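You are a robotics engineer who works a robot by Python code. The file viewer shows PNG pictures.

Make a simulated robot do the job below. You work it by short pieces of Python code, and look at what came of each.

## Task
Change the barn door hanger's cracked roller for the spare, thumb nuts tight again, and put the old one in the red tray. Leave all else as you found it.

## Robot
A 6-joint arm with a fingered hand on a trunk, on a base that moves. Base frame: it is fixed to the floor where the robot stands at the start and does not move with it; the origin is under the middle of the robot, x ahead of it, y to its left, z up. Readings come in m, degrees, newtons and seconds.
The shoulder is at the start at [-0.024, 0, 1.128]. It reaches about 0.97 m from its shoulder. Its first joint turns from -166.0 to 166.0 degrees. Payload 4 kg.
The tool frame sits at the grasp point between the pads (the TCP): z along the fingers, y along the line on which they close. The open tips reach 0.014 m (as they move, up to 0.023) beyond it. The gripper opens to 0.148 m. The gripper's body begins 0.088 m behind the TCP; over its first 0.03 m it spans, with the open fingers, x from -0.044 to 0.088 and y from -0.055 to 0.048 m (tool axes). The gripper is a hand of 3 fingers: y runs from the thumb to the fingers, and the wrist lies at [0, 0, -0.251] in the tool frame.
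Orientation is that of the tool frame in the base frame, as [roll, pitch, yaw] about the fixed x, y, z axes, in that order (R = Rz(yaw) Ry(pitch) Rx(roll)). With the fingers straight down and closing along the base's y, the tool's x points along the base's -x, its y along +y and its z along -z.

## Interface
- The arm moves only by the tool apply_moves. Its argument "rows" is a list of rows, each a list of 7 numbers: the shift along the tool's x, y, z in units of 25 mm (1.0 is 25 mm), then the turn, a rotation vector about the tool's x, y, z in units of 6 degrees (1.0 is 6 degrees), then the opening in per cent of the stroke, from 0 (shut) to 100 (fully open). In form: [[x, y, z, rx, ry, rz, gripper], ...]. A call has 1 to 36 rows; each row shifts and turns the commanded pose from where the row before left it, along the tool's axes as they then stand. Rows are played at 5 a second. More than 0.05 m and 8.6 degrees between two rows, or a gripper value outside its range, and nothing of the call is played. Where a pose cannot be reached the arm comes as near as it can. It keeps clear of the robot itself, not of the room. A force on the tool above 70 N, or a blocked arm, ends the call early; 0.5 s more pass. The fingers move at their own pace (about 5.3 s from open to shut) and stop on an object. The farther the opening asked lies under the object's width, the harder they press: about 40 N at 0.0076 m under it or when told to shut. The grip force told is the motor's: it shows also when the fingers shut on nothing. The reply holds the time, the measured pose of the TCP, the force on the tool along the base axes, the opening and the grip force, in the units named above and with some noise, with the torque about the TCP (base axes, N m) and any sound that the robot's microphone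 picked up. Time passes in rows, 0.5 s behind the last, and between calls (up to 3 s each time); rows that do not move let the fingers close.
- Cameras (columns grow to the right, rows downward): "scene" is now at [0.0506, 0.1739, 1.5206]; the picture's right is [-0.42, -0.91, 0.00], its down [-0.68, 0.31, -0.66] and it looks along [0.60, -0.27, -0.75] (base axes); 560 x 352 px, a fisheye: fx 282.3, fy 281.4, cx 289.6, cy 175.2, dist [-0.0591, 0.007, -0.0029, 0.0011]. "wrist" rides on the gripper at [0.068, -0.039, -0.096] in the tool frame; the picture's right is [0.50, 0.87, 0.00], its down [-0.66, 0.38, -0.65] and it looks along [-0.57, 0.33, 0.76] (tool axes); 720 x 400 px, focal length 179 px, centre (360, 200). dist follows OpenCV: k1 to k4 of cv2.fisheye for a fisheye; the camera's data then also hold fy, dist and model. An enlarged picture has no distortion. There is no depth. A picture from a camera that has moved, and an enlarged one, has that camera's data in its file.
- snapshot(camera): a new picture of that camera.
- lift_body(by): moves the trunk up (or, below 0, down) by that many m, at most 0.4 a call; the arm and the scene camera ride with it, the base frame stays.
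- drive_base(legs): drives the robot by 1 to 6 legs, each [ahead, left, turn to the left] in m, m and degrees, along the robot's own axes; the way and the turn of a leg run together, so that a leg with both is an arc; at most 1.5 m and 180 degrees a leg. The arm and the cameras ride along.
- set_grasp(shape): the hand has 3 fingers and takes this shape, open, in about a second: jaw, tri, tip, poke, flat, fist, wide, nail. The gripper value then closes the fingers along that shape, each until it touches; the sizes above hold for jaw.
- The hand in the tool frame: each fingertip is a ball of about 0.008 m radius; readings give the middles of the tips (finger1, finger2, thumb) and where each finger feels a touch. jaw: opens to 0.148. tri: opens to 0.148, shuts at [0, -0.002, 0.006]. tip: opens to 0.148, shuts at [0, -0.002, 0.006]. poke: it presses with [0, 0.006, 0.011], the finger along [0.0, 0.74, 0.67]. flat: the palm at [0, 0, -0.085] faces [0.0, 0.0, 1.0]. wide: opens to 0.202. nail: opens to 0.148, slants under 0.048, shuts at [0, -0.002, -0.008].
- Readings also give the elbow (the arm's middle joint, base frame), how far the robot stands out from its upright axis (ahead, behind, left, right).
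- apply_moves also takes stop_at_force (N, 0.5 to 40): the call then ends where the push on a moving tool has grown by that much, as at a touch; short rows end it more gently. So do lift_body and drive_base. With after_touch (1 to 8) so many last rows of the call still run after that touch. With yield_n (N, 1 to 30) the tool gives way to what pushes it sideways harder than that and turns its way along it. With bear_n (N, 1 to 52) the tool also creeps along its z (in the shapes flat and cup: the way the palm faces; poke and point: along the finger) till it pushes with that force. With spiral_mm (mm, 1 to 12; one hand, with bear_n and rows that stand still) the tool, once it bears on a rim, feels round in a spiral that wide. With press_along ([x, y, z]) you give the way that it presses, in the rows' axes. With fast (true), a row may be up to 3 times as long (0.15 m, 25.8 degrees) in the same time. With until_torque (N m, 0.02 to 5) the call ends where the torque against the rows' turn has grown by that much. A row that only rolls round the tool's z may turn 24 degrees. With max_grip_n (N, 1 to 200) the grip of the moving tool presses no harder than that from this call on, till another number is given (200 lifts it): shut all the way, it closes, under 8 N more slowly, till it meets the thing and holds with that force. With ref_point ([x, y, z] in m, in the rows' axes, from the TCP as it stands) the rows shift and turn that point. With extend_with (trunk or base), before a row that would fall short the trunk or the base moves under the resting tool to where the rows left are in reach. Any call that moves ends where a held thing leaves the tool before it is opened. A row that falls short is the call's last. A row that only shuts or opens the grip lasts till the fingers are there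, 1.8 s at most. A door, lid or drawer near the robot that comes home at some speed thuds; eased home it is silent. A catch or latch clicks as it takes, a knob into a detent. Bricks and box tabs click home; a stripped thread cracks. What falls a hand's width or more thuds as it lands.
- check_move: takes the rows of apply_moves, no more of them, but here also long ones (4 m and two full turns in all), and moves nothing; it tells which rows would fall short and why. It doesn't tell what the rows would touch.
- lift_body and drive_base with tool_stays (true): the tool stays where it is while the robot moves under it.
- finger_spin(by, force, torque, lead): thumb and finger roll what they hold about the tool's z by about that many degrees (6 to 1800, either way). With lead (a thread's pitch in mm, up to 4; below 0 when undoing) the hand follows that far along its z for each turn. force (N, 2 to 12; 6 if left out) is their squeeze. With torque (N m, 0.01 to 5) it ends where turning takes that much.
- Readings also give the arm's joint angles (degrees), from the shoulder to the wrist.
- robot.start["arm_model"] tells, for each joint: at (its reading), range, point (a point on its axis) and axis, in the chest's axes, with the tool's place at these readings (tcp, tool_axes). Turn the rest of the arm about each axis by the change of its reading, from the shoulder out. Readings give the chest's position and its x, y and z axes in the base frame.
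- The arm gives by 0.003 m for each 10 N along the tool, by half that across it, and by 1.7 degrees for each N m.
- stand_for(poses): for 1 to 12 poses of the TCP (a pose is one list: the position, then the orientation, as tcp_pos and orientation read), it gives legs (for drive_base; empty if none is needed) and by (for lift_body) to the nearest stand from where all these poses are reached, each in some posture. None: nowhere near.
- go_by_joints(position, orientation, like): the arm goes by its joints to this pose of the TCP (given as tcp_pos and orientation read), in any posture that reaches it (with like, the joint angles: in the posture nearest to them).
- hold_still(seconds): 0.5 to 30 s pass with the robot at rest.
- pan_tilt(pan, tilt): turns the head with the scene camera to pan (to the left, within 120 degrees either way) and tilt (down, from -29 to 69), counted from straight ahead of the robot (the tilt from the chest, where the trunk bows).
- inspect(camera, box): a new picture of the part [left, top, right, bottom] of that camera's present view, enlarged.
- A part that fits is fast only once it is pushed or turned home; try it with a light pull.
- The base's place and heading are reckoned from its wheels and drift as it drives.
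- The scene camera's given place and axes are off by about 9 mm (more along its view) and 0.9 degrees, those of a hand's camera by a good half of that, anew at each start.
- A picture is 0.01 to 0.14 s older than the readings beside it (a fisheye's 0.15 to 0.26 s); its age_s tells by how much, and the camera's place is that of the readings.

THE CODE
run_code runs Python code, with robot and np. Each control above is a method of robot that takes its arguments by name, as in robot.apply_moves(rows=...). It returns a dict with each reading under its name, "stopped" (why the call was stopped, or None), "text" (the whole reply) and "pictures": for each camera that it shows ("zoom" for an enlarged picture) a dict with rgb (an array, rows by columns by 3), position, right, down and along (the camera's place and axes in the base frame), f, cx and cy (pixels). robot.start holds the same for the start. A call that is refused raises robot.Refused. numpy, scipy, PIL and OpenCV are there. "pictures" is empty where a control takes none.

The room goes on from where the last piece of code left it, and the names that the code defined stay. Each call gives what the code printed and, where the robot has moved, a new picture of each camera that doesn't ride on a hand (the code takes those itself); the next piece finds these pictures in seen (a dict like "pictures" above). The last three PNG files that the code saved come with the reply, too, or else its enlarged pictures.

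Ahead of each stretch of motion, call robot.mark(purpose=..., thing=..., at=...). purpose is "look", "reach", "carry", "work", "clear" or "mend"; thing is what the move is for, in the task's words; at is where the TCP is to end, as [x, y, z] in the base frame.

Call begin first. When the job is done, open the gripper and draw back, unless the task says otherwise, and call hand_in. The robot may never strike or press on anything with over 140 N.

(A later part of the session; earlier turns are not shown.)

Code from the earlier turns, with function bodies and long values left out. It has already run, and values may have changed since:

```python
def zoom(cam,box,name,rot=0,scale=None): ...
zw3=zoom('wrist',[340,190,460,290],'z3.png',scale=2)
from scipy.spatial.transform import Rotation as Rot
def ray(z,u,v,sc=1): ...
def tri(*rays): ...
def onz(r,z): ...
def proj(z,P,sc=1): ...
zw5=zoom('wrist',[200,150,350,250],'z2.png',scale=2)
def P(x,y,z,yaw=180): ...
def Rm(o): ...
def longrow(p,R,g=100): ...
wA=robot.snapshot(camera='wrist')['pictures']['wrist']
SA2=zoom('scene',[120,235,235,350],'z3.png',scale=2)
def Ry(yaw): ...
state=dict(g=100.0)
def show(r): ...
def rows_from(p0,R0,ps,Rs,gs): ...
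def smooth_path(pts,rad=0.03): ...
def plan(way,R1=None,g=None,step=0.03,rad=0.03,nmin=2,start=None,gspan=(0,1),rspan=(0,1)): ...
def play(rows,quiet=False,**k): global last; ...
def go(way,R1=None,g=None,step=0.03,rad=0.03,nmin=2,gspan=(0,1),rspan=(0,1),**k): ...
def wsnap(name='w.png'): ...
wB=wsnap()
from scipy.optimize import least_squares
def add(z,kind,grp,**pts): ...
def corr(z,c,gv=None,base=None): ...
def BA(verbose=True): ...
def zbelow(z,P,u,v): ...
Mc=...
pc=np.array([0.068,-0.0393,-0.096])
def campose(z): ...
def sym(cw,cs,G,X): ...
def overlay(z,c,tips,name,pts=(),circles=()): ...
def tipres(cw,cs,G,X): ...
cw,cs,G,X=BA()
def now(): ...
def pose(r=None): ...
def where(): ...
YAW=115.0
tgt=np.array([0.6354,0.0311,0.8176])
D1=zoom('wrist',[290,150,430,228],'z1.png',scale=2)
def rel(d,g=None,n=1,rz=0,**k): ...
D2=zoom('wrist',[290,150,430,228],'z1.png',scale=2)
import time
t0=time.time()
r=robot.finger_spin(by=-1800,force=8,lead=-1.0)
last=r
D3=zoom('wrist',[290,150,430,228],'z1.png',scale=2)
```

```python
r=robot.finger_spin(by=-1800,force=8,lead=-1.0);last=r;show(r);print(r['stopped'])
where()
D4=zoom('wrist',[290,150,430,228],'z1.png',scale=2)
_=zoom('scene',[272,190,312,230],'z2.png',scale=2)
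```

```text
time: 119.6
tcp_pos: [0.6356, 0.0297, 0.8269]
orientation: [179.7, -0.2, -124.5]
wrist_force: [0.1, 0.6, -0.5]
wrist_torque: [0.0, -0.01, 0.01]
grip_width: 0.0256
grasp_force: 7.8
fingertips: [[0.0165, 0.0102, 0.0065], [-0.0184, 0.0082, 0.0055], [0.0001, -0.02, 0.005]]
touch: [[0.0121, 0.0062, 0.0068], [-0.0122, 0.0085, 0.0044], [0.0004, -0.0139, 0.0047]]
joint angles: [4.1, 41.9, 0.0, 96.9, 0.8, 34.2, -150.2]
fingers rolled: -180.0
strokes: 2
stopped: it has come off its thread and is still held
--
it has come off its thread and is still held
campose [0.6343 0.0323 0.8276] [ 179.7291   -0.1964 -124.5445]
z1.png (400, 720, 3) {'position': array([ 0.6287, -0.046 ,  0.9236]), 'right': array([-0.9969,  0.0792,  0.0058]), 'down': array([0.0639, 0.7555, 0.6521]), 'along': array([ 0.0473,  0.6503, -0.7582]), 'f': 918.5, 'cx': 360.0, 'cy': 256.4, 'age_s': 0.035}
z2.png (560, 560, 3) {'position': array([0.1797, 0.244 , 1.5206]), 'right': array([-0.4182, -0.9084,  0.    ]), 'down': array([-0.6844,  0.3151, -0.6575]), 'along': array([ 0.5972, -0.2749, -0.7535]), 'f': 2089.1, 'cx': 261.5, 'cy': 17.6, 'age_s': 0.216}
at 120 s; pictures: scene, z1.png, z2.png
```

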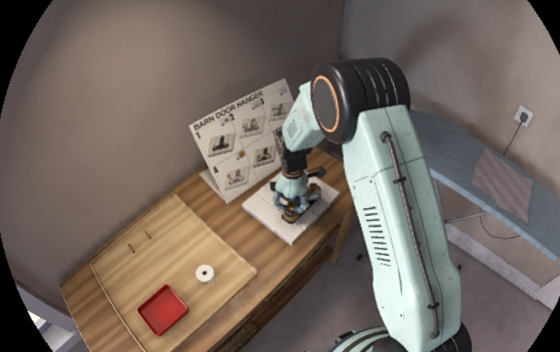

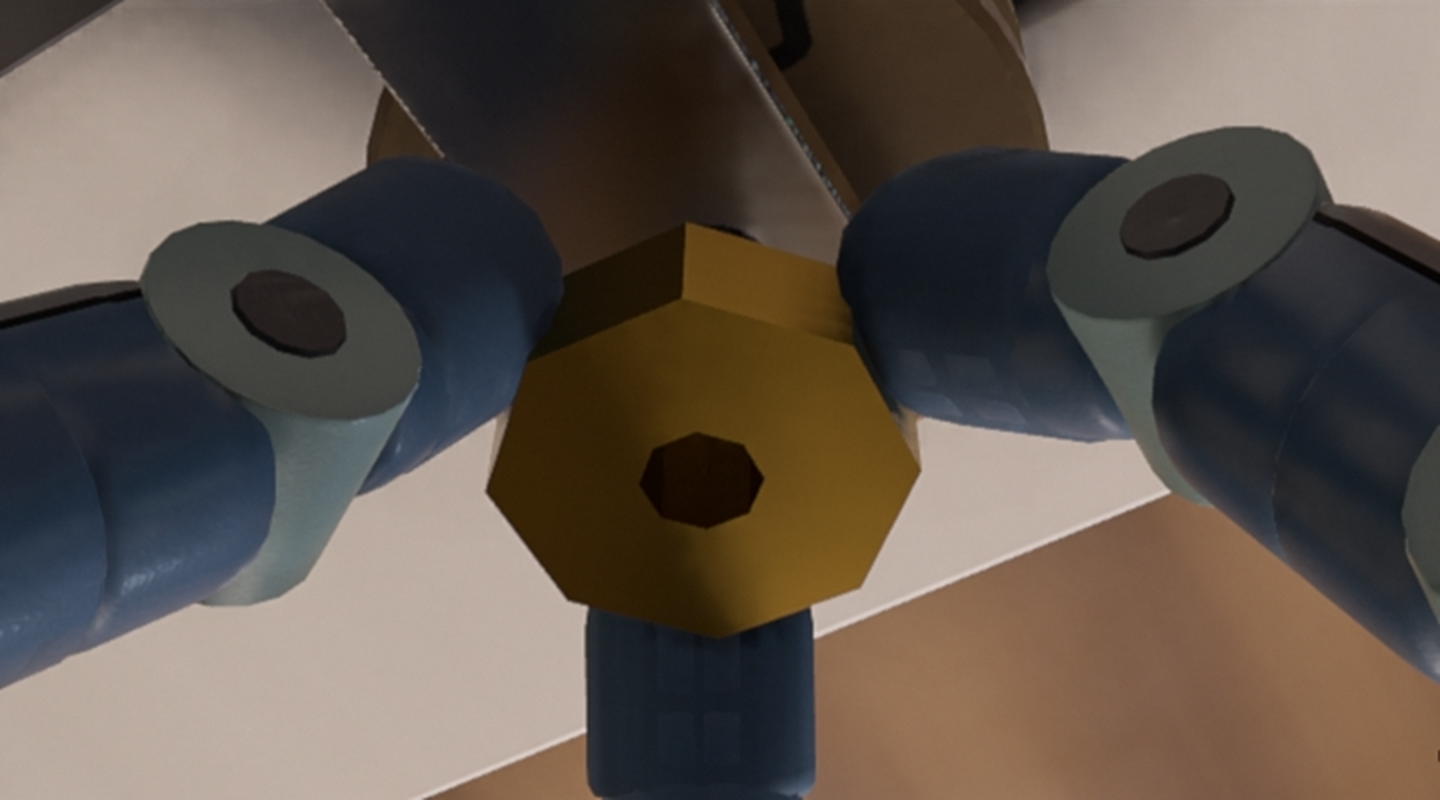

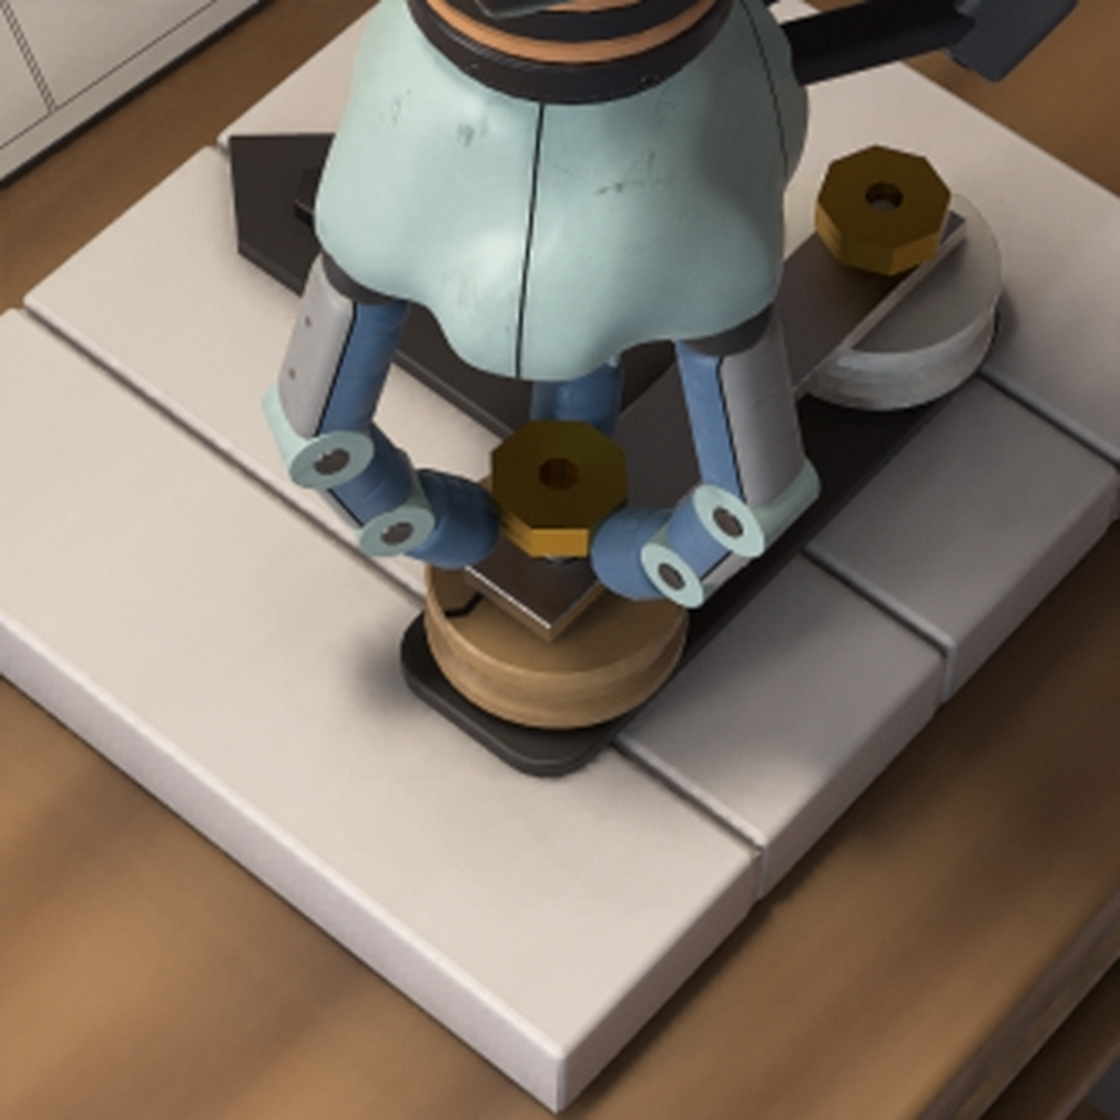

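```python
offL=dict(tcp=np.array(last['tcp_pos']),cam=campose(D4)[0])
SD=_
nv=np.array([np.cos(np.radians(25)),np.sin(np.radians(25)),0]);tv=np.array([-nv[1],nv[0],0])
def nt(P): return np.array([(P-X['nL'])@nv,(P-X['nL'])@tv,P[2]])
cA=corr(wA,cw);cBw=corr(wB,cw)
c1=tri(ray(cA,434,146,2),ray(cBw,699,114,2),ray(corr(SD,cs),562,1052,2));print('board corner',c1,nt(c1[0]))
b0=np.array([-0.0019,0.0023,-0.0032]);c5=corr(zw5,cw,None,b0)
t1=onz(ray(c5,566,156,2),c1[0][2]);print(t1,zbelow(c5,t1,609,107))
zT=0.743
print('board far corner',nt(onz(ray(c5,765,720,2),c1[0][2])))
print('wood tray',nt(onz(ray(cA,643,186,2),0.755)),nt(onz(ray(cA,660,509,2),0.755)))
print('sign',nt(onz(ray(c5,888,760,2),zT)),'table edge',nt(onz(ray(cA,720,68,2),zT)))
cS=corr(SA2,cs)
for p in [(620,363),(755,530),(447,838),(315,632)]: print('red',onz(ray(cS,*p,2),0.775),nt(onz(ray(cS,*p,2),0.775)))
print(tri(ray(cS,620,368,2),ray(corr(zw3,cw,None,b0),893,381,2)))
print('spare',nt(X['sp']))
def toolcam(z,c=None):
    c=cw if c is None else c
    M=Mc@Rot.from_rotvec(c[3:]).as_matrix()
    return dict(position=pc+Mc@c[:3],right=M[:,0],down=M[:,1],along=M[:,2],f=z['f'],cx=z['cx'],cy=z['cy'])
def fitnut(z,oc,r=0.015,idx=None):
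    tc=toolcam(z);oc=np.array(oc,float);idx=np.arange(len(oc)) if idx is None else np.array(idx)
    pp=np.array([onz(ray(tc,u,v,2),0.0) for u,v in oc]);c=pp.mean(0) if len(oc)==8 else np.zeros(3)
    a0=np.arctan2(*(pp[0]-c)[[1,0]]);sg=np.sign(np.cross(pp[0]-c,pp[1]-c)[2])
    def f(x):
        R=Rot.from_rotvec([x[4],x[5],0]);a=x[3]+sg*idx*np.pi/4
        Q=x[:3]+R.apply(np.c_[r*np.cos(a),r*np.sin(a),0*a])
        return np.ravel([proj(tc,q,2) for q in Q]-oc)
    so=least_squares(f,np.r_[c,a0,0,0]);x=so.x
    print('nut top in tool',x[:3],'ang',round(np.degrees(x[3])%45,1),'tilt',np.degrees(x[4:]),'rms',np.sqrt(np.mean(so.fun**2)).round(1));return x
fitnut(D1,[(645,264),(822,282),(923,400),(892,528),(757,595),(603,579),(503,483),(512,347)])
fitnut(D2,[(671,287),(842,321),(921,440),(873,562),(735,620),(585,590),(497,487),(524,359)])
fitnut(D3,[(692,292),(860,335),(927,461),(866,577),(725,630),(577,594),(495,486),(537,357)])
fitnut(D4,[(683,299),(853,343),(921,469),(860,586),(718,639),(568,600),(486,491),(528,361)])
```

```text
board corner (array([0.547 , 0.0702, 0.7615]), [0.001, 0.0009, 0.0016]) [-0.0636  0.0728  0.7615]
[0.5473 0.0706 0.7615] (array([0.5474, 0.0708, 0.7378]), [0.0002, 0.0002])
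board far corner [0.1561 0.0729 0.7615]
wood tray [-0.05    0.2116  0.755 ] [0.3765 0.2101 0.755 ]
sign [0.2033 0.1014 0.743 ] table edge [-0.118   0.2631  0.743 ]
red [0.545  0.4738 0.775 ] [0.1051 0.4395 0.775 ]
red [0.4524 0.4297 0.775 ] [0.0026 0.4386 0.775 ]
red [0.393  0.5502 0.775 ] [-0.0004  0.5729  0.775 ]
red [0.4861 0.5954 0.775 ] [0.1032 0.5746 0.775 ]
(array([0.5431, 0.4744, 0.774 ]), [0.0001, 0.0001])
spare [0.0538 0.3283 0.7653]
nut top in tool [ 0.0007 -0.0003  0.0021] ang 0.8 tilt [-1.4409  0.2888] rms 1.8
nut top in tool [-0.0013  0.0007  0.0023] ang 7.2 tilt [-0.7365 -0.1252] rms 0.9
nut top in tool [-0.0011  0.0009  0.0013] ang 11.4 tilt [-0.1753 -0.8683] rms 0.7
nut top in tool [-0.0011  0.0003  0.0003] ang 11.4 tilt [-0.9639 -0.5248] rms 0.9
at 120 s; pictures: none, as the robot has not moved
```

```python
def NT(n,t,z): 
    P=X['nL']+n*nv+t*tv;P=P.copy();P[2]=z;return P
SL=np.array([0.6352,0.0310]);
park1=NT(-0.045,0.142,0.754);park2=NT(0.065,0.142,0.754)
robot.mark(purpose='carry',thing='left thumb nut',at=park1.tolist())
p0,R0=now();state['g']=0
rows=plan([p0+[0,0,0.035],park1+[0,0,0.09],park1+[0,0,0.010]],Ry(160),g=0,step=0.022,rad=0.04,rspan=(0.1,0.85))
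play(rows,max_grip_n=8)
where()
E1=zoom('wrist',[290,150,430,228],'z1.png',scale=2)
r=rel([0,0,-0.016],n=8,stop_at_force=2.0)
where()
E2=zoom('wrist',[290,150,430,228],'z2.png',scale=2)
```

```text
time: 123.5
tcp_pos: [0.5349, 0.1396, 0.7643]
orientation: [180.0, -0.2, 160.3]
wrist_force: [1.3, 0.1, -1.7]
wrist_torque: [0.01, 0.0, 0.03]
grip_width: 0.0249
grasp_force: 5.7
fingertips: [[0.0177, 0.0101, 0.0059], [-0.0175, 0.0098, 0.0058], [0.0001, -0.0193, 0.0052]]
touch: [[0.0136, 0.0073, 0.0061], [-0.0123, 0.0089, 0.006], [0.0018, -0.0134, 0.0053]]
joint angles: [-8.9, 42.8, 0.0, 115.1, -4.1, 15.0, -57.5]
joints allow a turn about the tool's z of: [230.0, -110.0]
--
campose [0.5356 0.1391 0.7637] [179.9865  -0.1869 160.3429]
z1.png (400, 720, 3) {'position': array([0.4586, 0.1248, 0.8599]), 'right': array([-0.1795,  0.9838,  0.0018]), 'down': array([0.7474, 0.1352, 0.6504]), 'along': array([ 0.6396,  0.1182, -0.7595]), 'f': 918.5, 'cx': 360.0, 'cy': 256.4, 'age_s': 0.021}
time: 125.3
tcp_pos: [0.5361, 0.1408, 0.7537]
orientation: [180.0, -0.2, 160.4]
wrist_force: [1.0, 0.9, 1.0]
wrist_torque: [-0.03, -0.03, -0.02]
grip_width: 0.0249
grasp_force: 7.6
fingertips: [[0.0163, 0.0096, 0.0055], [-0.0178, 0.0099, 0.0059], [-0.0003, -0.0187, 0.0054]]
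touch: [[0.0121, 0.0074, 0.0059], [-0.0126, 0.0083, 0.0074], [0.0016, -0.0137, 0.0067]]
joint angles: [-8.9, 44.1, 0.0, 114.6, -4.4, 14.1, -57.4]
joints allow a turn about the tool's z of: [230.0, -110.0]
stopped in row 7: the force on the tool changed by as much as was asked; the commanded pose now lies on the row's line, as far along as the tool got
--
campose [0.5356 0.1401 0.7554] [179.9183  -0.0075 160.4255]
z2.png (400, 720, 3) {'position': array([0.4583, 0.1257, 0.8514]), 'right': array([-0.181 ,  0.9835,  0.0013]), 'down': array([0.7451, 0.1362, 0.653 ]), 'along': array([ 0.642 ,  0.1191, -0.7574]), 'f': 918.5, 'cx': 360.0, 'cy': 256.4, 'age_s': 0.031}
at 125 s; pictures: scene, z1.png, z2.png
```

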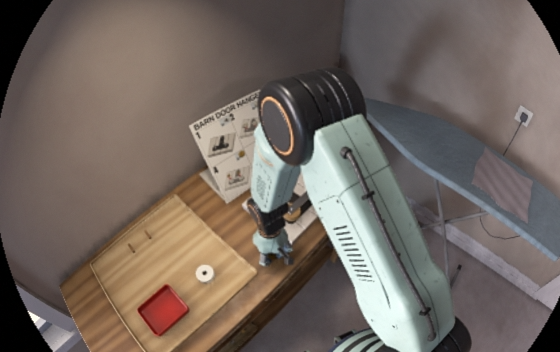

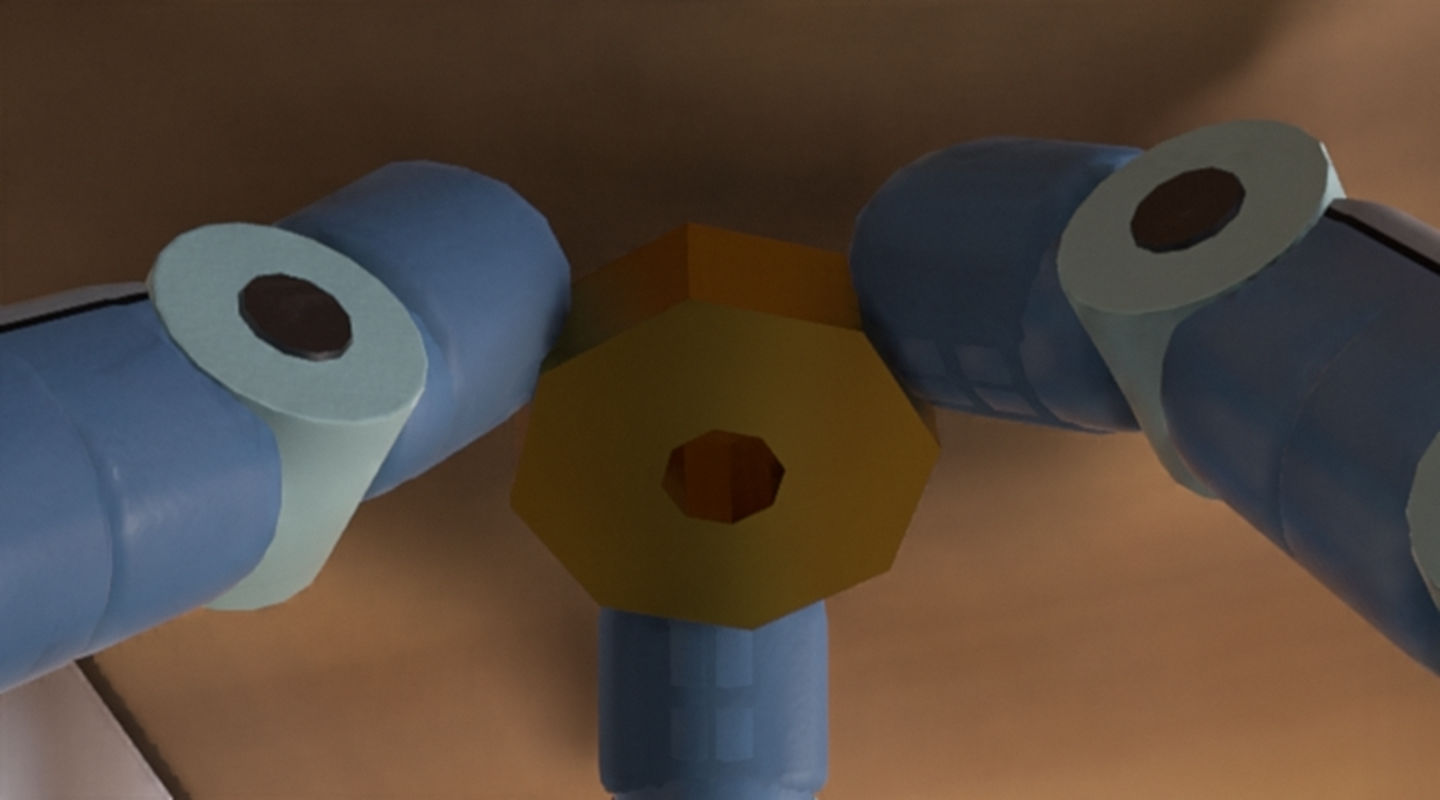

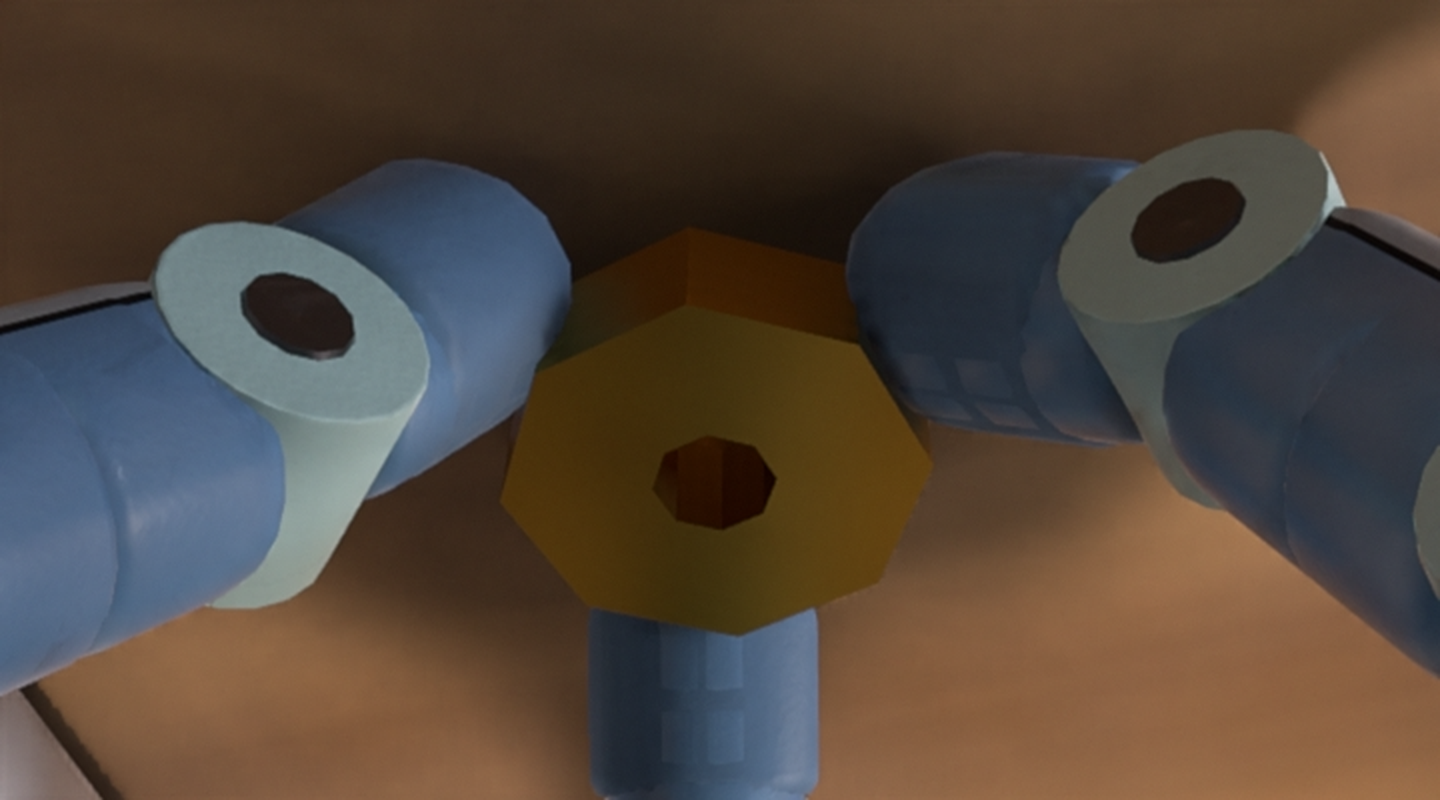

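```python
park1m=(np.array(last['tcp_pos'])+campose(E2)[0])/2
robot.mark(purpose='clear',thing='left thumb nut',at=(park1+[0,0,0.02]).tolist())
play([[0,0,0,0,0,0,29]])
E3=zoom('wrist',[290,150,430,228],'z1.png',scale=2)
SR=np.array([0.6818,-0.0686])
tgt=np.r_[SR,0.836]
robot.mark(purpose='reach',thing='right thumb nut',at=[*SR,0.819])
p0,R0=now()
go([p0+[0,0,0.115],tgt+[0,0,0.035],tgt],Ry(95),g=29,step=0.026,rad=0.05,rspan=(0.1,0.9))
where();lastF=last
F1=zoom('wrist',[290,135,430,213],'z2.png',scale=2)
SF=zoom('scene',[250,185,320,255],'z3.png',scale=2)
```

```text
time: 126.3
tcp_pos: [0.5356, 0.1409, 0.7539]
orientation: [179.9, -0.2, 159.9]
wrist_force: [0.2, -0.9, 0.2]
mean force: [-0.2, -0.07, 0.36]
wrist_torque: [-0.04, -0.01, -0.02]
grip_width: 0.0434
grasp_force: 0.1
fingertips: [[0.0246, 0.0145, 0.0061], [-0.0261, 0.0139, 0.0069], [0.0009, -0.0286, 0.0061]]
joint angles: [-9.0, 44.0, 0.0, 114.8, -4.4, 14.1, -56.8]
joints allow a turn about the tool's z of: [230.0, -110.0]
--
z1.png (400, 720, 3) {'position': array([0.4577, 0.1262, 0.8516]), 'right': array([-0.1713,  0.9852,  0.0004]), 'down': array([0.7463, 0.1295, 0.653 ]), 'along': array([ 0.6433,  0.1122, -0.7574]), 'f': 918.5, 'cx': 360.0, 'cy': 256.4, 'age_s': 0.048}
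time: 130.5
tcp_pos: [0.683, -0.0681, 0.8351]
orientation: [179.8, 0.0, 94.9]
wrist_force: [-0.3, 0.3, 0.8]
wrist_torque: [0.0, 0.01, 0.01]
grip_width: 0.0437
grasp_force: 0.2
fingertips: [[0.0262, 0.0151, 0.0065], [-0.0259, 0.0146, 0.0055], [0.0009, -0.0286, 0.0061]]
joint angles: [13.4, 47.7, 0.0, 81.7, 2.6, 43.2, -20.3]
joints allow a turn about the tool's z of: [190.0, -150.0]
--
campose [ 0.6836 -0.0693  0.8349] [179.8141   0.0037  94.9582]
z2.png (400, 720, 3) {'position': array([ 0.6383, -0.005 ,  0.9308]), 'right': array([0.8196, 0.573 , 0.0028]), 'down': array([ 0.4321, -0.6212,  0.6538]), 'along': array([ 0.3763, -0.5346, -0.7567]), 'f': 918.5, 'cx': 360.0, 'cy': 333.3, 'age_s': 0.021}
z3.png (560, 560, 3) {'position': array([0.1798, 0.244 , 1.5206]), 'right': array([-0.4182, -0.9084,  0.    ]), 'down': array([-0.6845,  0.3151, -0.6574]), 'along': array([ 0.5972, -0.2749, -0.7535]), 'f': 2089.1, 'cx': 316.0, 'cy': -65.3, 'age_s': 0.235}
at 130 s; pictures: scene, z1.png, z2.png, z3.png
```

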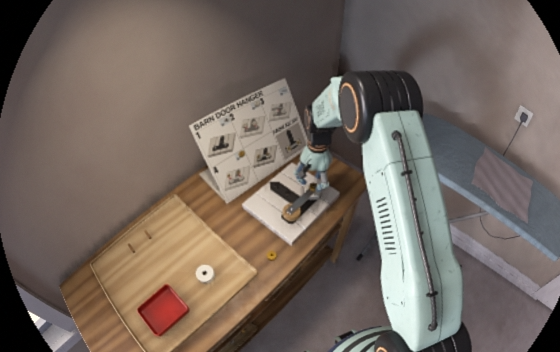

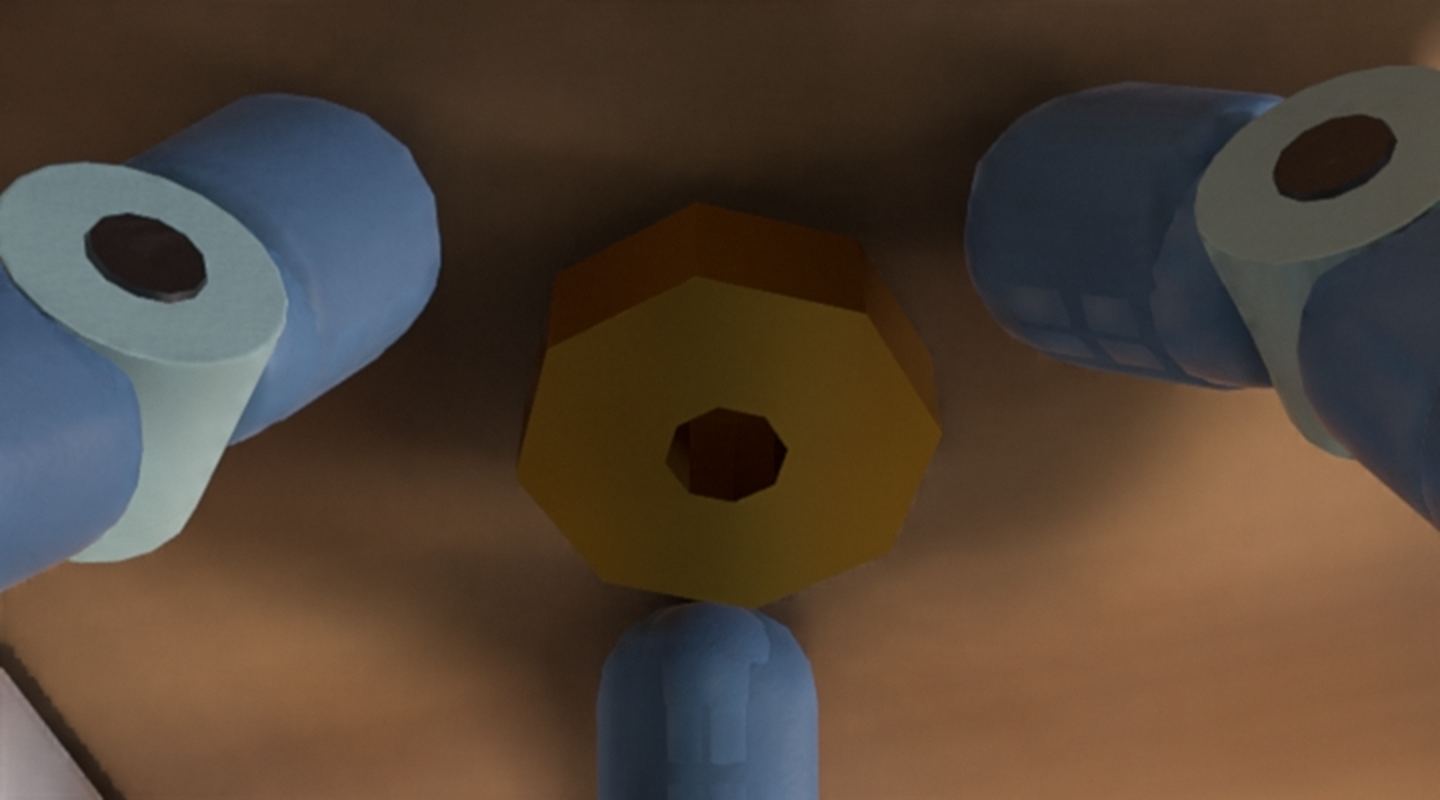

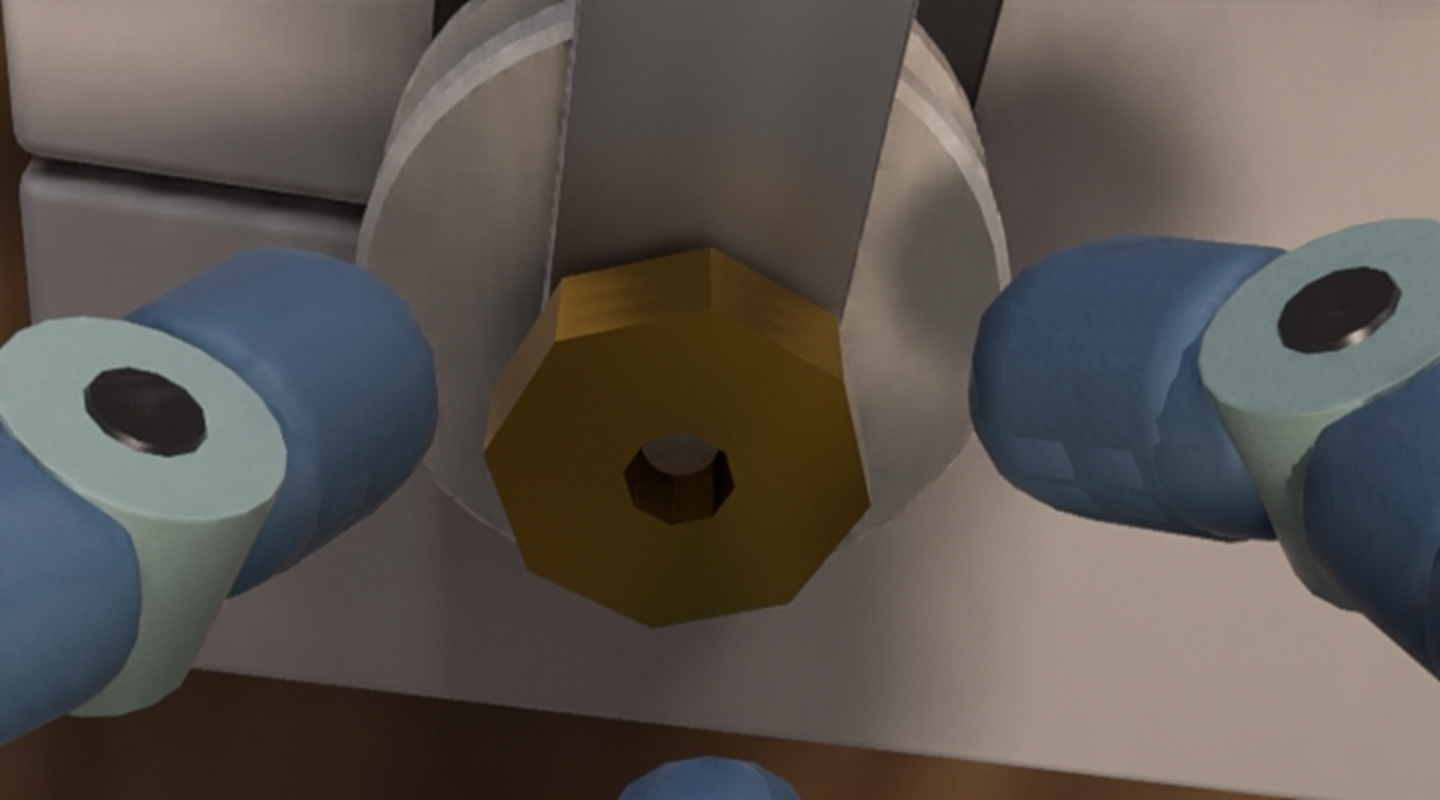

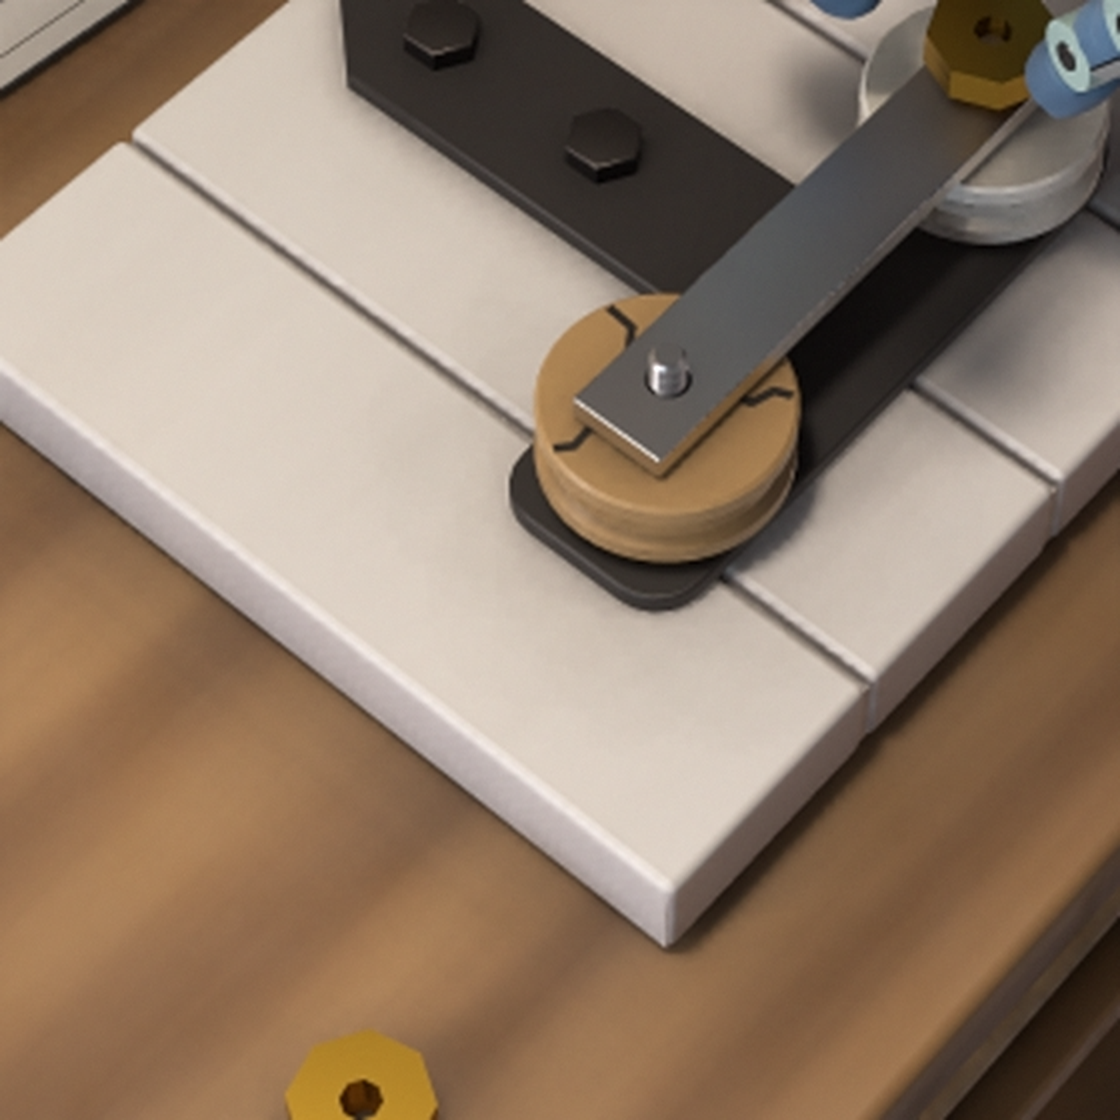

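```python
xE=fitnut(E3,[(697,276),(866,313),(942,432),(890,552),(752,608),(603,579),(516,472),(548,345)])
pE,RE=campose(E3);nut1=pE+RE.apply(xE[:3]);print('nut1',nut1)
x=fitnut(F1,[(711,308),(843,380),(871,501),(790,602),(652,628),(529,570),(484,453),(556,340)])
p,R=campose(F1);print(p+R.apply(x[:3]),R.apply(x[:3]))
for z,t in ((D1,[0.0007,-0.0003,0.0021]),(D2,[-0.0013,0.0007,0.0023]),(D3,[-0.0011,0.0009,0.0013])):
    p,R=campose(z);print(p+R.apply(t))
```

```text
nut top in tool [-0.0002  0.0018  0.003 ] ang 8.0 tilt [-0.6947  0.3537] rms 0.8
nut1 [0.5359 0.1413 0.7527]
nut top in tool [-0.0023 -0.0011  0.0193] ang 24.9 tilt [ 0.508  -0.4368] rms 0.6
[ 0.6828 -0.0718  0.8156] [-0.0008 -0.0024 -0.0193]
[0.6354 0.0294 0.8161]
[0.6355 0.0301 0.8179]
[0.6342 0.0336 0.8212]
at 130 s; pictures: none, as the robot has not moved
```

```python
RN=0.0148
R=Rm(last['orientation'])
ds=[[-0.0008,-0.0008,-0.004],[-0.0007,-0.0007,-0.005],[0,0,-0.004],[0,0,-0.003]]
play([[*map(float,R.inv().apply(d)/0.025),0.008,0,0,29] for d in ds],stop_at_force=5)
where()
F2=zoom('wrist',[290,150,430,228],'z1.png',scale=2)
```

```text
time: 131.6
tcp_pos: [0.6811, -0.0701, 0.8187]
orientation: [179.7, 0.0, 94.9]
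wrist_force: [0.2, 0.3, 0.0]
wrist_torque: [0.01, 0.03, 0.01]
grip_width: 0.0437
grasp_force: 0.0
fingertips: [[0.0262, 0.0151, 0.0065], [-0.0259, 0.0146, 0.0055], [0.0009, -0.0286, 0.0061]]
joint angles: [13.5, 49.4, 0.0, 81.6, 2.7, 41.6, -20.5]
joints allow a turn about the tool's z of: [190.0, -150.0]
--
campose [ 0.6802 -0.0699  0.8194] [179.7194   0.1319  95.0314]
z1.png (400, 720, 3) {'position': array([ 0.6346, -0.0054,  0.915 ]), 'right': array([0.8188, 0.574 , 0.0031]), 'down': array([ 0.4317, -0.6193,  0.6559]), 'along': array([ 0.3784, -0.5357, -0.7549]), 'f': 918.5, 'cx': 360.0, 'cy': 256.4, 'age_s': 0.037}
at 132 s; pictures: scene, z1.png
```

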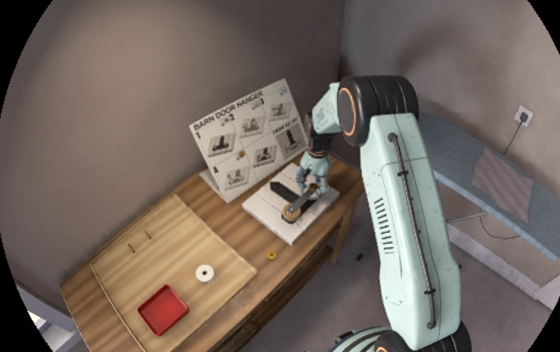

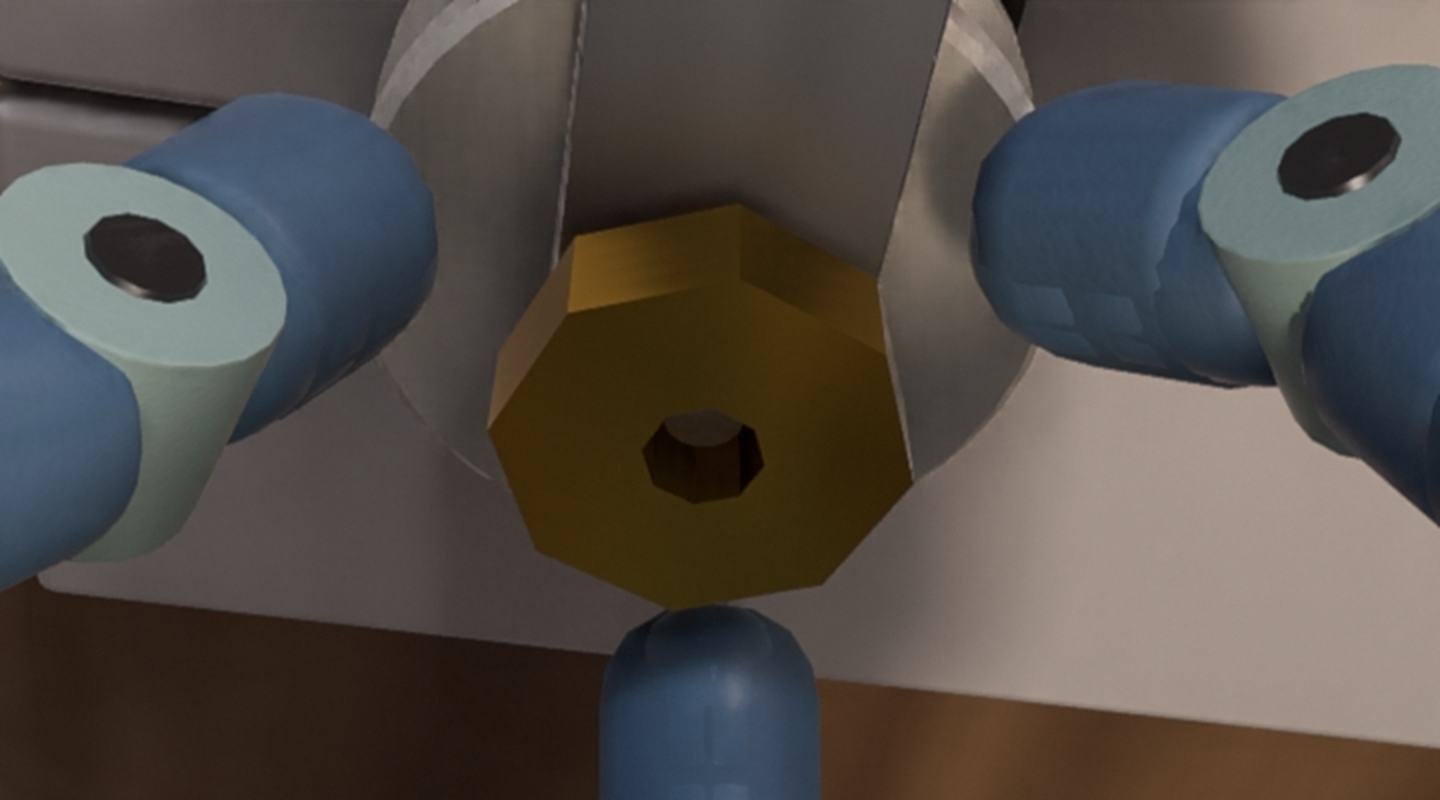

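```python
lastF2=last
x=fitnut(F2,[(740,279),(886,353),(913,482),(823,584),(670,610),(535,550),(488,430),(569,313)],r=RN)
robot.mark(purpose='work',thing='right thumb nut',at=[0.6811,-0.0701,0.828])
tot=0
for i in range(3):
    r=robot.finger_spin(by=-1800,force=10,lead=-1.25);last=r;show(r);where()
    F3=zoom('wrist',[290,150,430,228],f'z{i+1}.png',scale=2)
    tot+=r['fingers rolled']
    if r['stopped'] or tot<-1700: break
```

```text
nut top in tool [ 0.0001 -0.0002  0.0012] ang 25.1 tilt [ 0.6633 -0.0959] rms 0.6
time: 196.3
tcp_pos: [0.682, -0.0695, 0.8225]
orientation: [179.9, -0.8, -134.1]
wrist_force: [-0.4, 0.1, 0.2]
mean force: [-0.3, 0.14, -0.38]
wrist_torque: [0.03, 0.03, -0.04]
grip_width: 0.0359
grasp_force: 0.2
fingertips: [[0.0223, 0.0142, 0.0058], [-0.0219, 0.013, 0.0061], [0.0, -0.0256, 0.0062]]
joint angles: [13.2, 49.4, 0.0, 81.0, 1.5, 42.9, -150.2]
fingers rolled: -1030.0
strokes: 7
--
campose [ 0.6808 -0.0686  0.8225] [ 179.8916   -0.7596 -133.9961]
z1.png (400, 720, 3) {'position': array([ 0.6629, -0.144 ,  0.9193]), 'right': array([-0.9702,  0.2419,  0.0083]), 'down': array([0.1901, 0.7406, 0.6444]), 'along': array([ 0.1498,  0.6269, -0.7646]), 'f': 918.5, 'cx': 360.0, 'cy': 256.4, 'age_s': 0.039}
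time: 234.9
tcp_pos: [0.6801, -0.0677, 0.8285]
orientation: [-180.0, -0.8, -133.9]
wrist_force: [-0.5, 0.3, -0.6]
wrist_torque: [0.01, 0.0, -0.01]
grip_width: 0.0257
grasp_force: 10.0
fingertips: [[0.0172, 0.0105, 0.0063], [-0.0164, 0.0095, 0.0051], [0.0001, -0.0198, 0.0052]]
touch: [[0.0129, 0.006, 0.0062], [-0.0131, 0.0065, 0.0054], [0.0002, -0.015, 0.0047]]
joint angles: [13.2, 48.6, 0.0, 81.4, 1.5, 43.1, -150.3]
fingers rolled: -540.0
strokes: 4
stopped: it has come off its thread and is still held
--
campose [ 0.6796 -0.0678  0.8277] [-179.994    -0.7349 -133.9832]
z2.png (400, 720, 3) {'position': array([ 0.6615, -0.1431,  0.9246]), 'right': array([-0.9703,  0.2417,  0.0063]), 'down': array([0.1888, 0.7413, 0.644 ]), 'along': array([ 0.1509,  0.6261, -0.7651]), 'f': 918.5, 'cx': 360.0, 'cy': 256.4, 'age_s': 0.024}
at 235 s; pictures: scene, z1.png, z2.png
```

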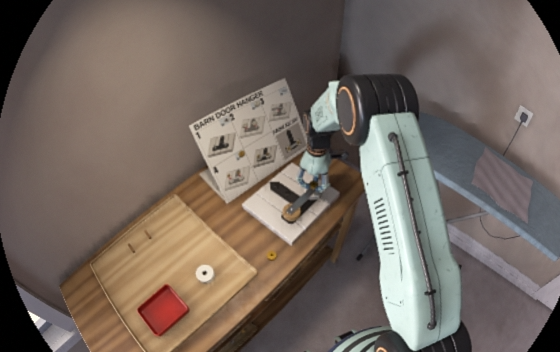

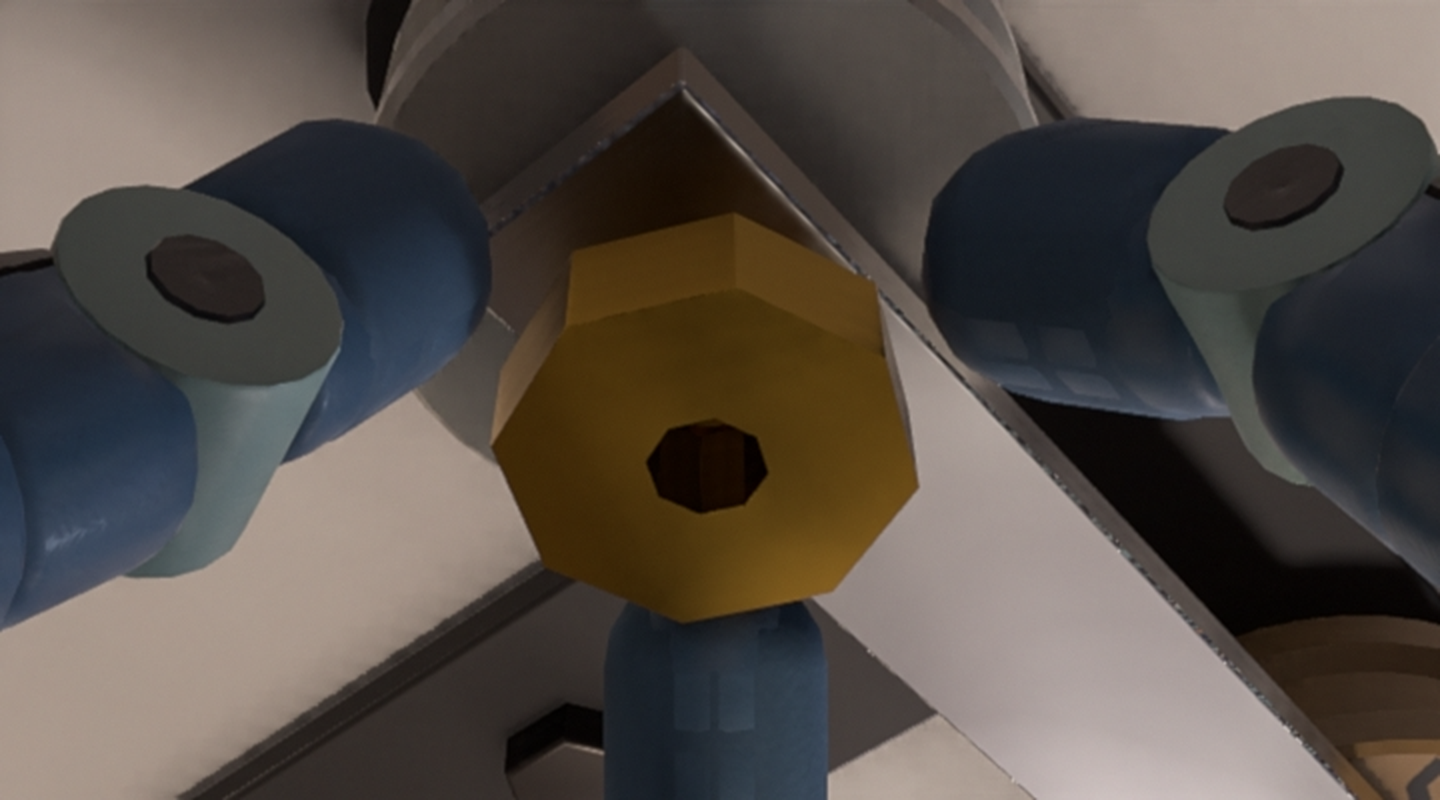

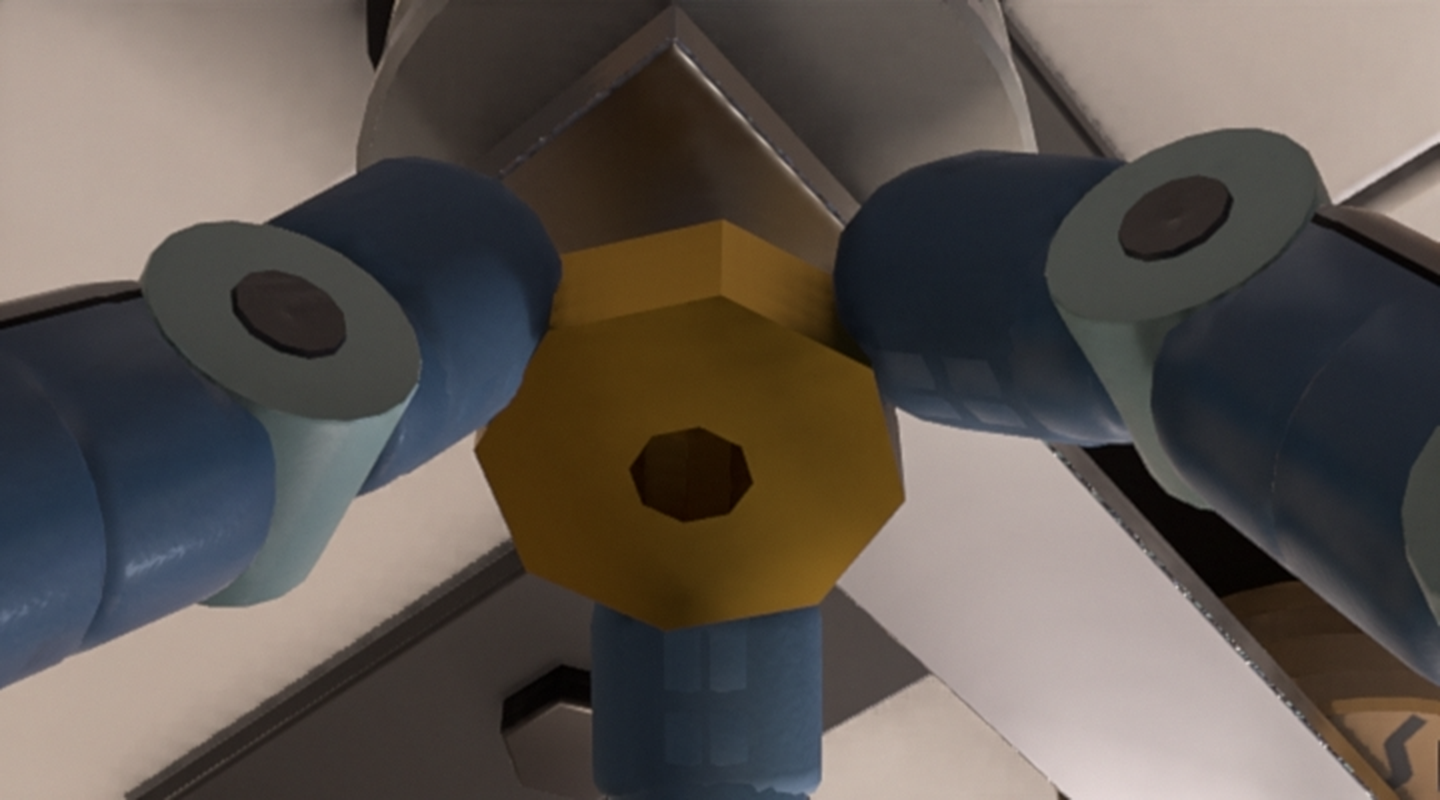

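```python
SR=np.array([0.6808,-0.0692])
robot.mark(purpose='carry',thing='right thumb nut',at=park2.tolist())
p0,R0=now();state['g']=0
rows=plan([p0+[0,0,0.035],park2+[0,0,0.085],park2+[0,0,0.009]],Ry(160),g=0,step=0.025,rad=0.045,rspan=(0.08,0.85))
play(rows,max_grip_n=10)
where()
G1=zoom('wrist',[290,150,430,228],'z1.png',scale=2)
r=rel([0,0,-0.014],n=7,stop_at_force=2.0)
where()
G2=zoom('wrist',[290,150,430,228],'z2.png',scale=2)
```

```text
time: 239.1
tcp_pos: [0.6355, 0.1868, 0.7632]
orientation: [180.0, -0.2, 160.4]
wrist_force: [0.8, 0.1, 0.4]
wrist_torque: [0.02, 0.0, -0.01]
grip_width: 0.0256
grasp_force: 10.2
fingertips: [[0.0173, 0.0096, 0.0057], [-0.0179, 0.0102, 0.0051], [0.0001, -0.0198, 0.0052]]
touch: [[0.0132, 0.0058, 0.0059], [-0.0137, 0.0057, 0.0052], [0.0005, -0.0143, 0.0057]]
joint angles: [-12.2, 50.7, 0.0, 92.1, -2.7, 30.1, -56.0]
joints allow a turn about the tool's z of: [220.0, -110.0]
--
campose [0.6345 0.1865 0.7626] [179.887   -0.1299 160.4056]
z1.png (400, 720, 3) {'position': array([0.5574, 0.172 , 0.8587]), 'right': array([-0.1806,  0.9835,  0.0029]), 'down': array([0.7463, 0.1352, 0.6518]), 'along': array([ 0.6407,  0.1198, -0.7585]), 'f': 918.5, 'cx': 360.0, 'cy': 256.4, 'age_s': 0.023}
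time: 240.9
tcp_pos: [0.6345, 0.1868, 0.7542]
orientation: [179.9, -0.2, 160.4]
wrist_force: [-0.3, -0.2, 0.7]
wrist_torque: [0.02, 0.01, 0.01]
grip_width: 0.0256
grasp_force: 10.2
fingertips: [[0.0173, 0.0096, 0.0057], [-0.0175, 0.0097, 0.0051], [0.0001, -0.0198, 0.0052]]
touch: [[0.0132, 0.0059, 0.0056], [-0.014, 0.0062, 0.0059], [0.0007, -0.0139, 0.0048]]
joint angles: [-12.1, 51.7, 0.0, 91.7, -2.7, 29.4, -55.9]
joints allow a turn about the tool's z of: [220.0, -110.0]
stopped in row 6: the force on the tool changed by as much as was asked; the commanded pose now lies on the row's line, as far along as the tool got
--
campose [0.6348 0.187  0.7556] [179.7207  -0.1226 160.1701]
z2.png (400, 720, 3) {'position': array([0.5575, 0.1726, 0.8516]), 'right': array([-0.1766,  0.9842,  0.0053]), 'down': array([0.7461, 0.1303, 0.6529]), 'along': array([ 0.642 ,  0.1192, -0.7574]), 'f': 918.5, 'cx': 360.0, 'cy': 256.4, 'age_s': 0.023}
at 241 s; pictures: scene, z1.png, z2.png
```

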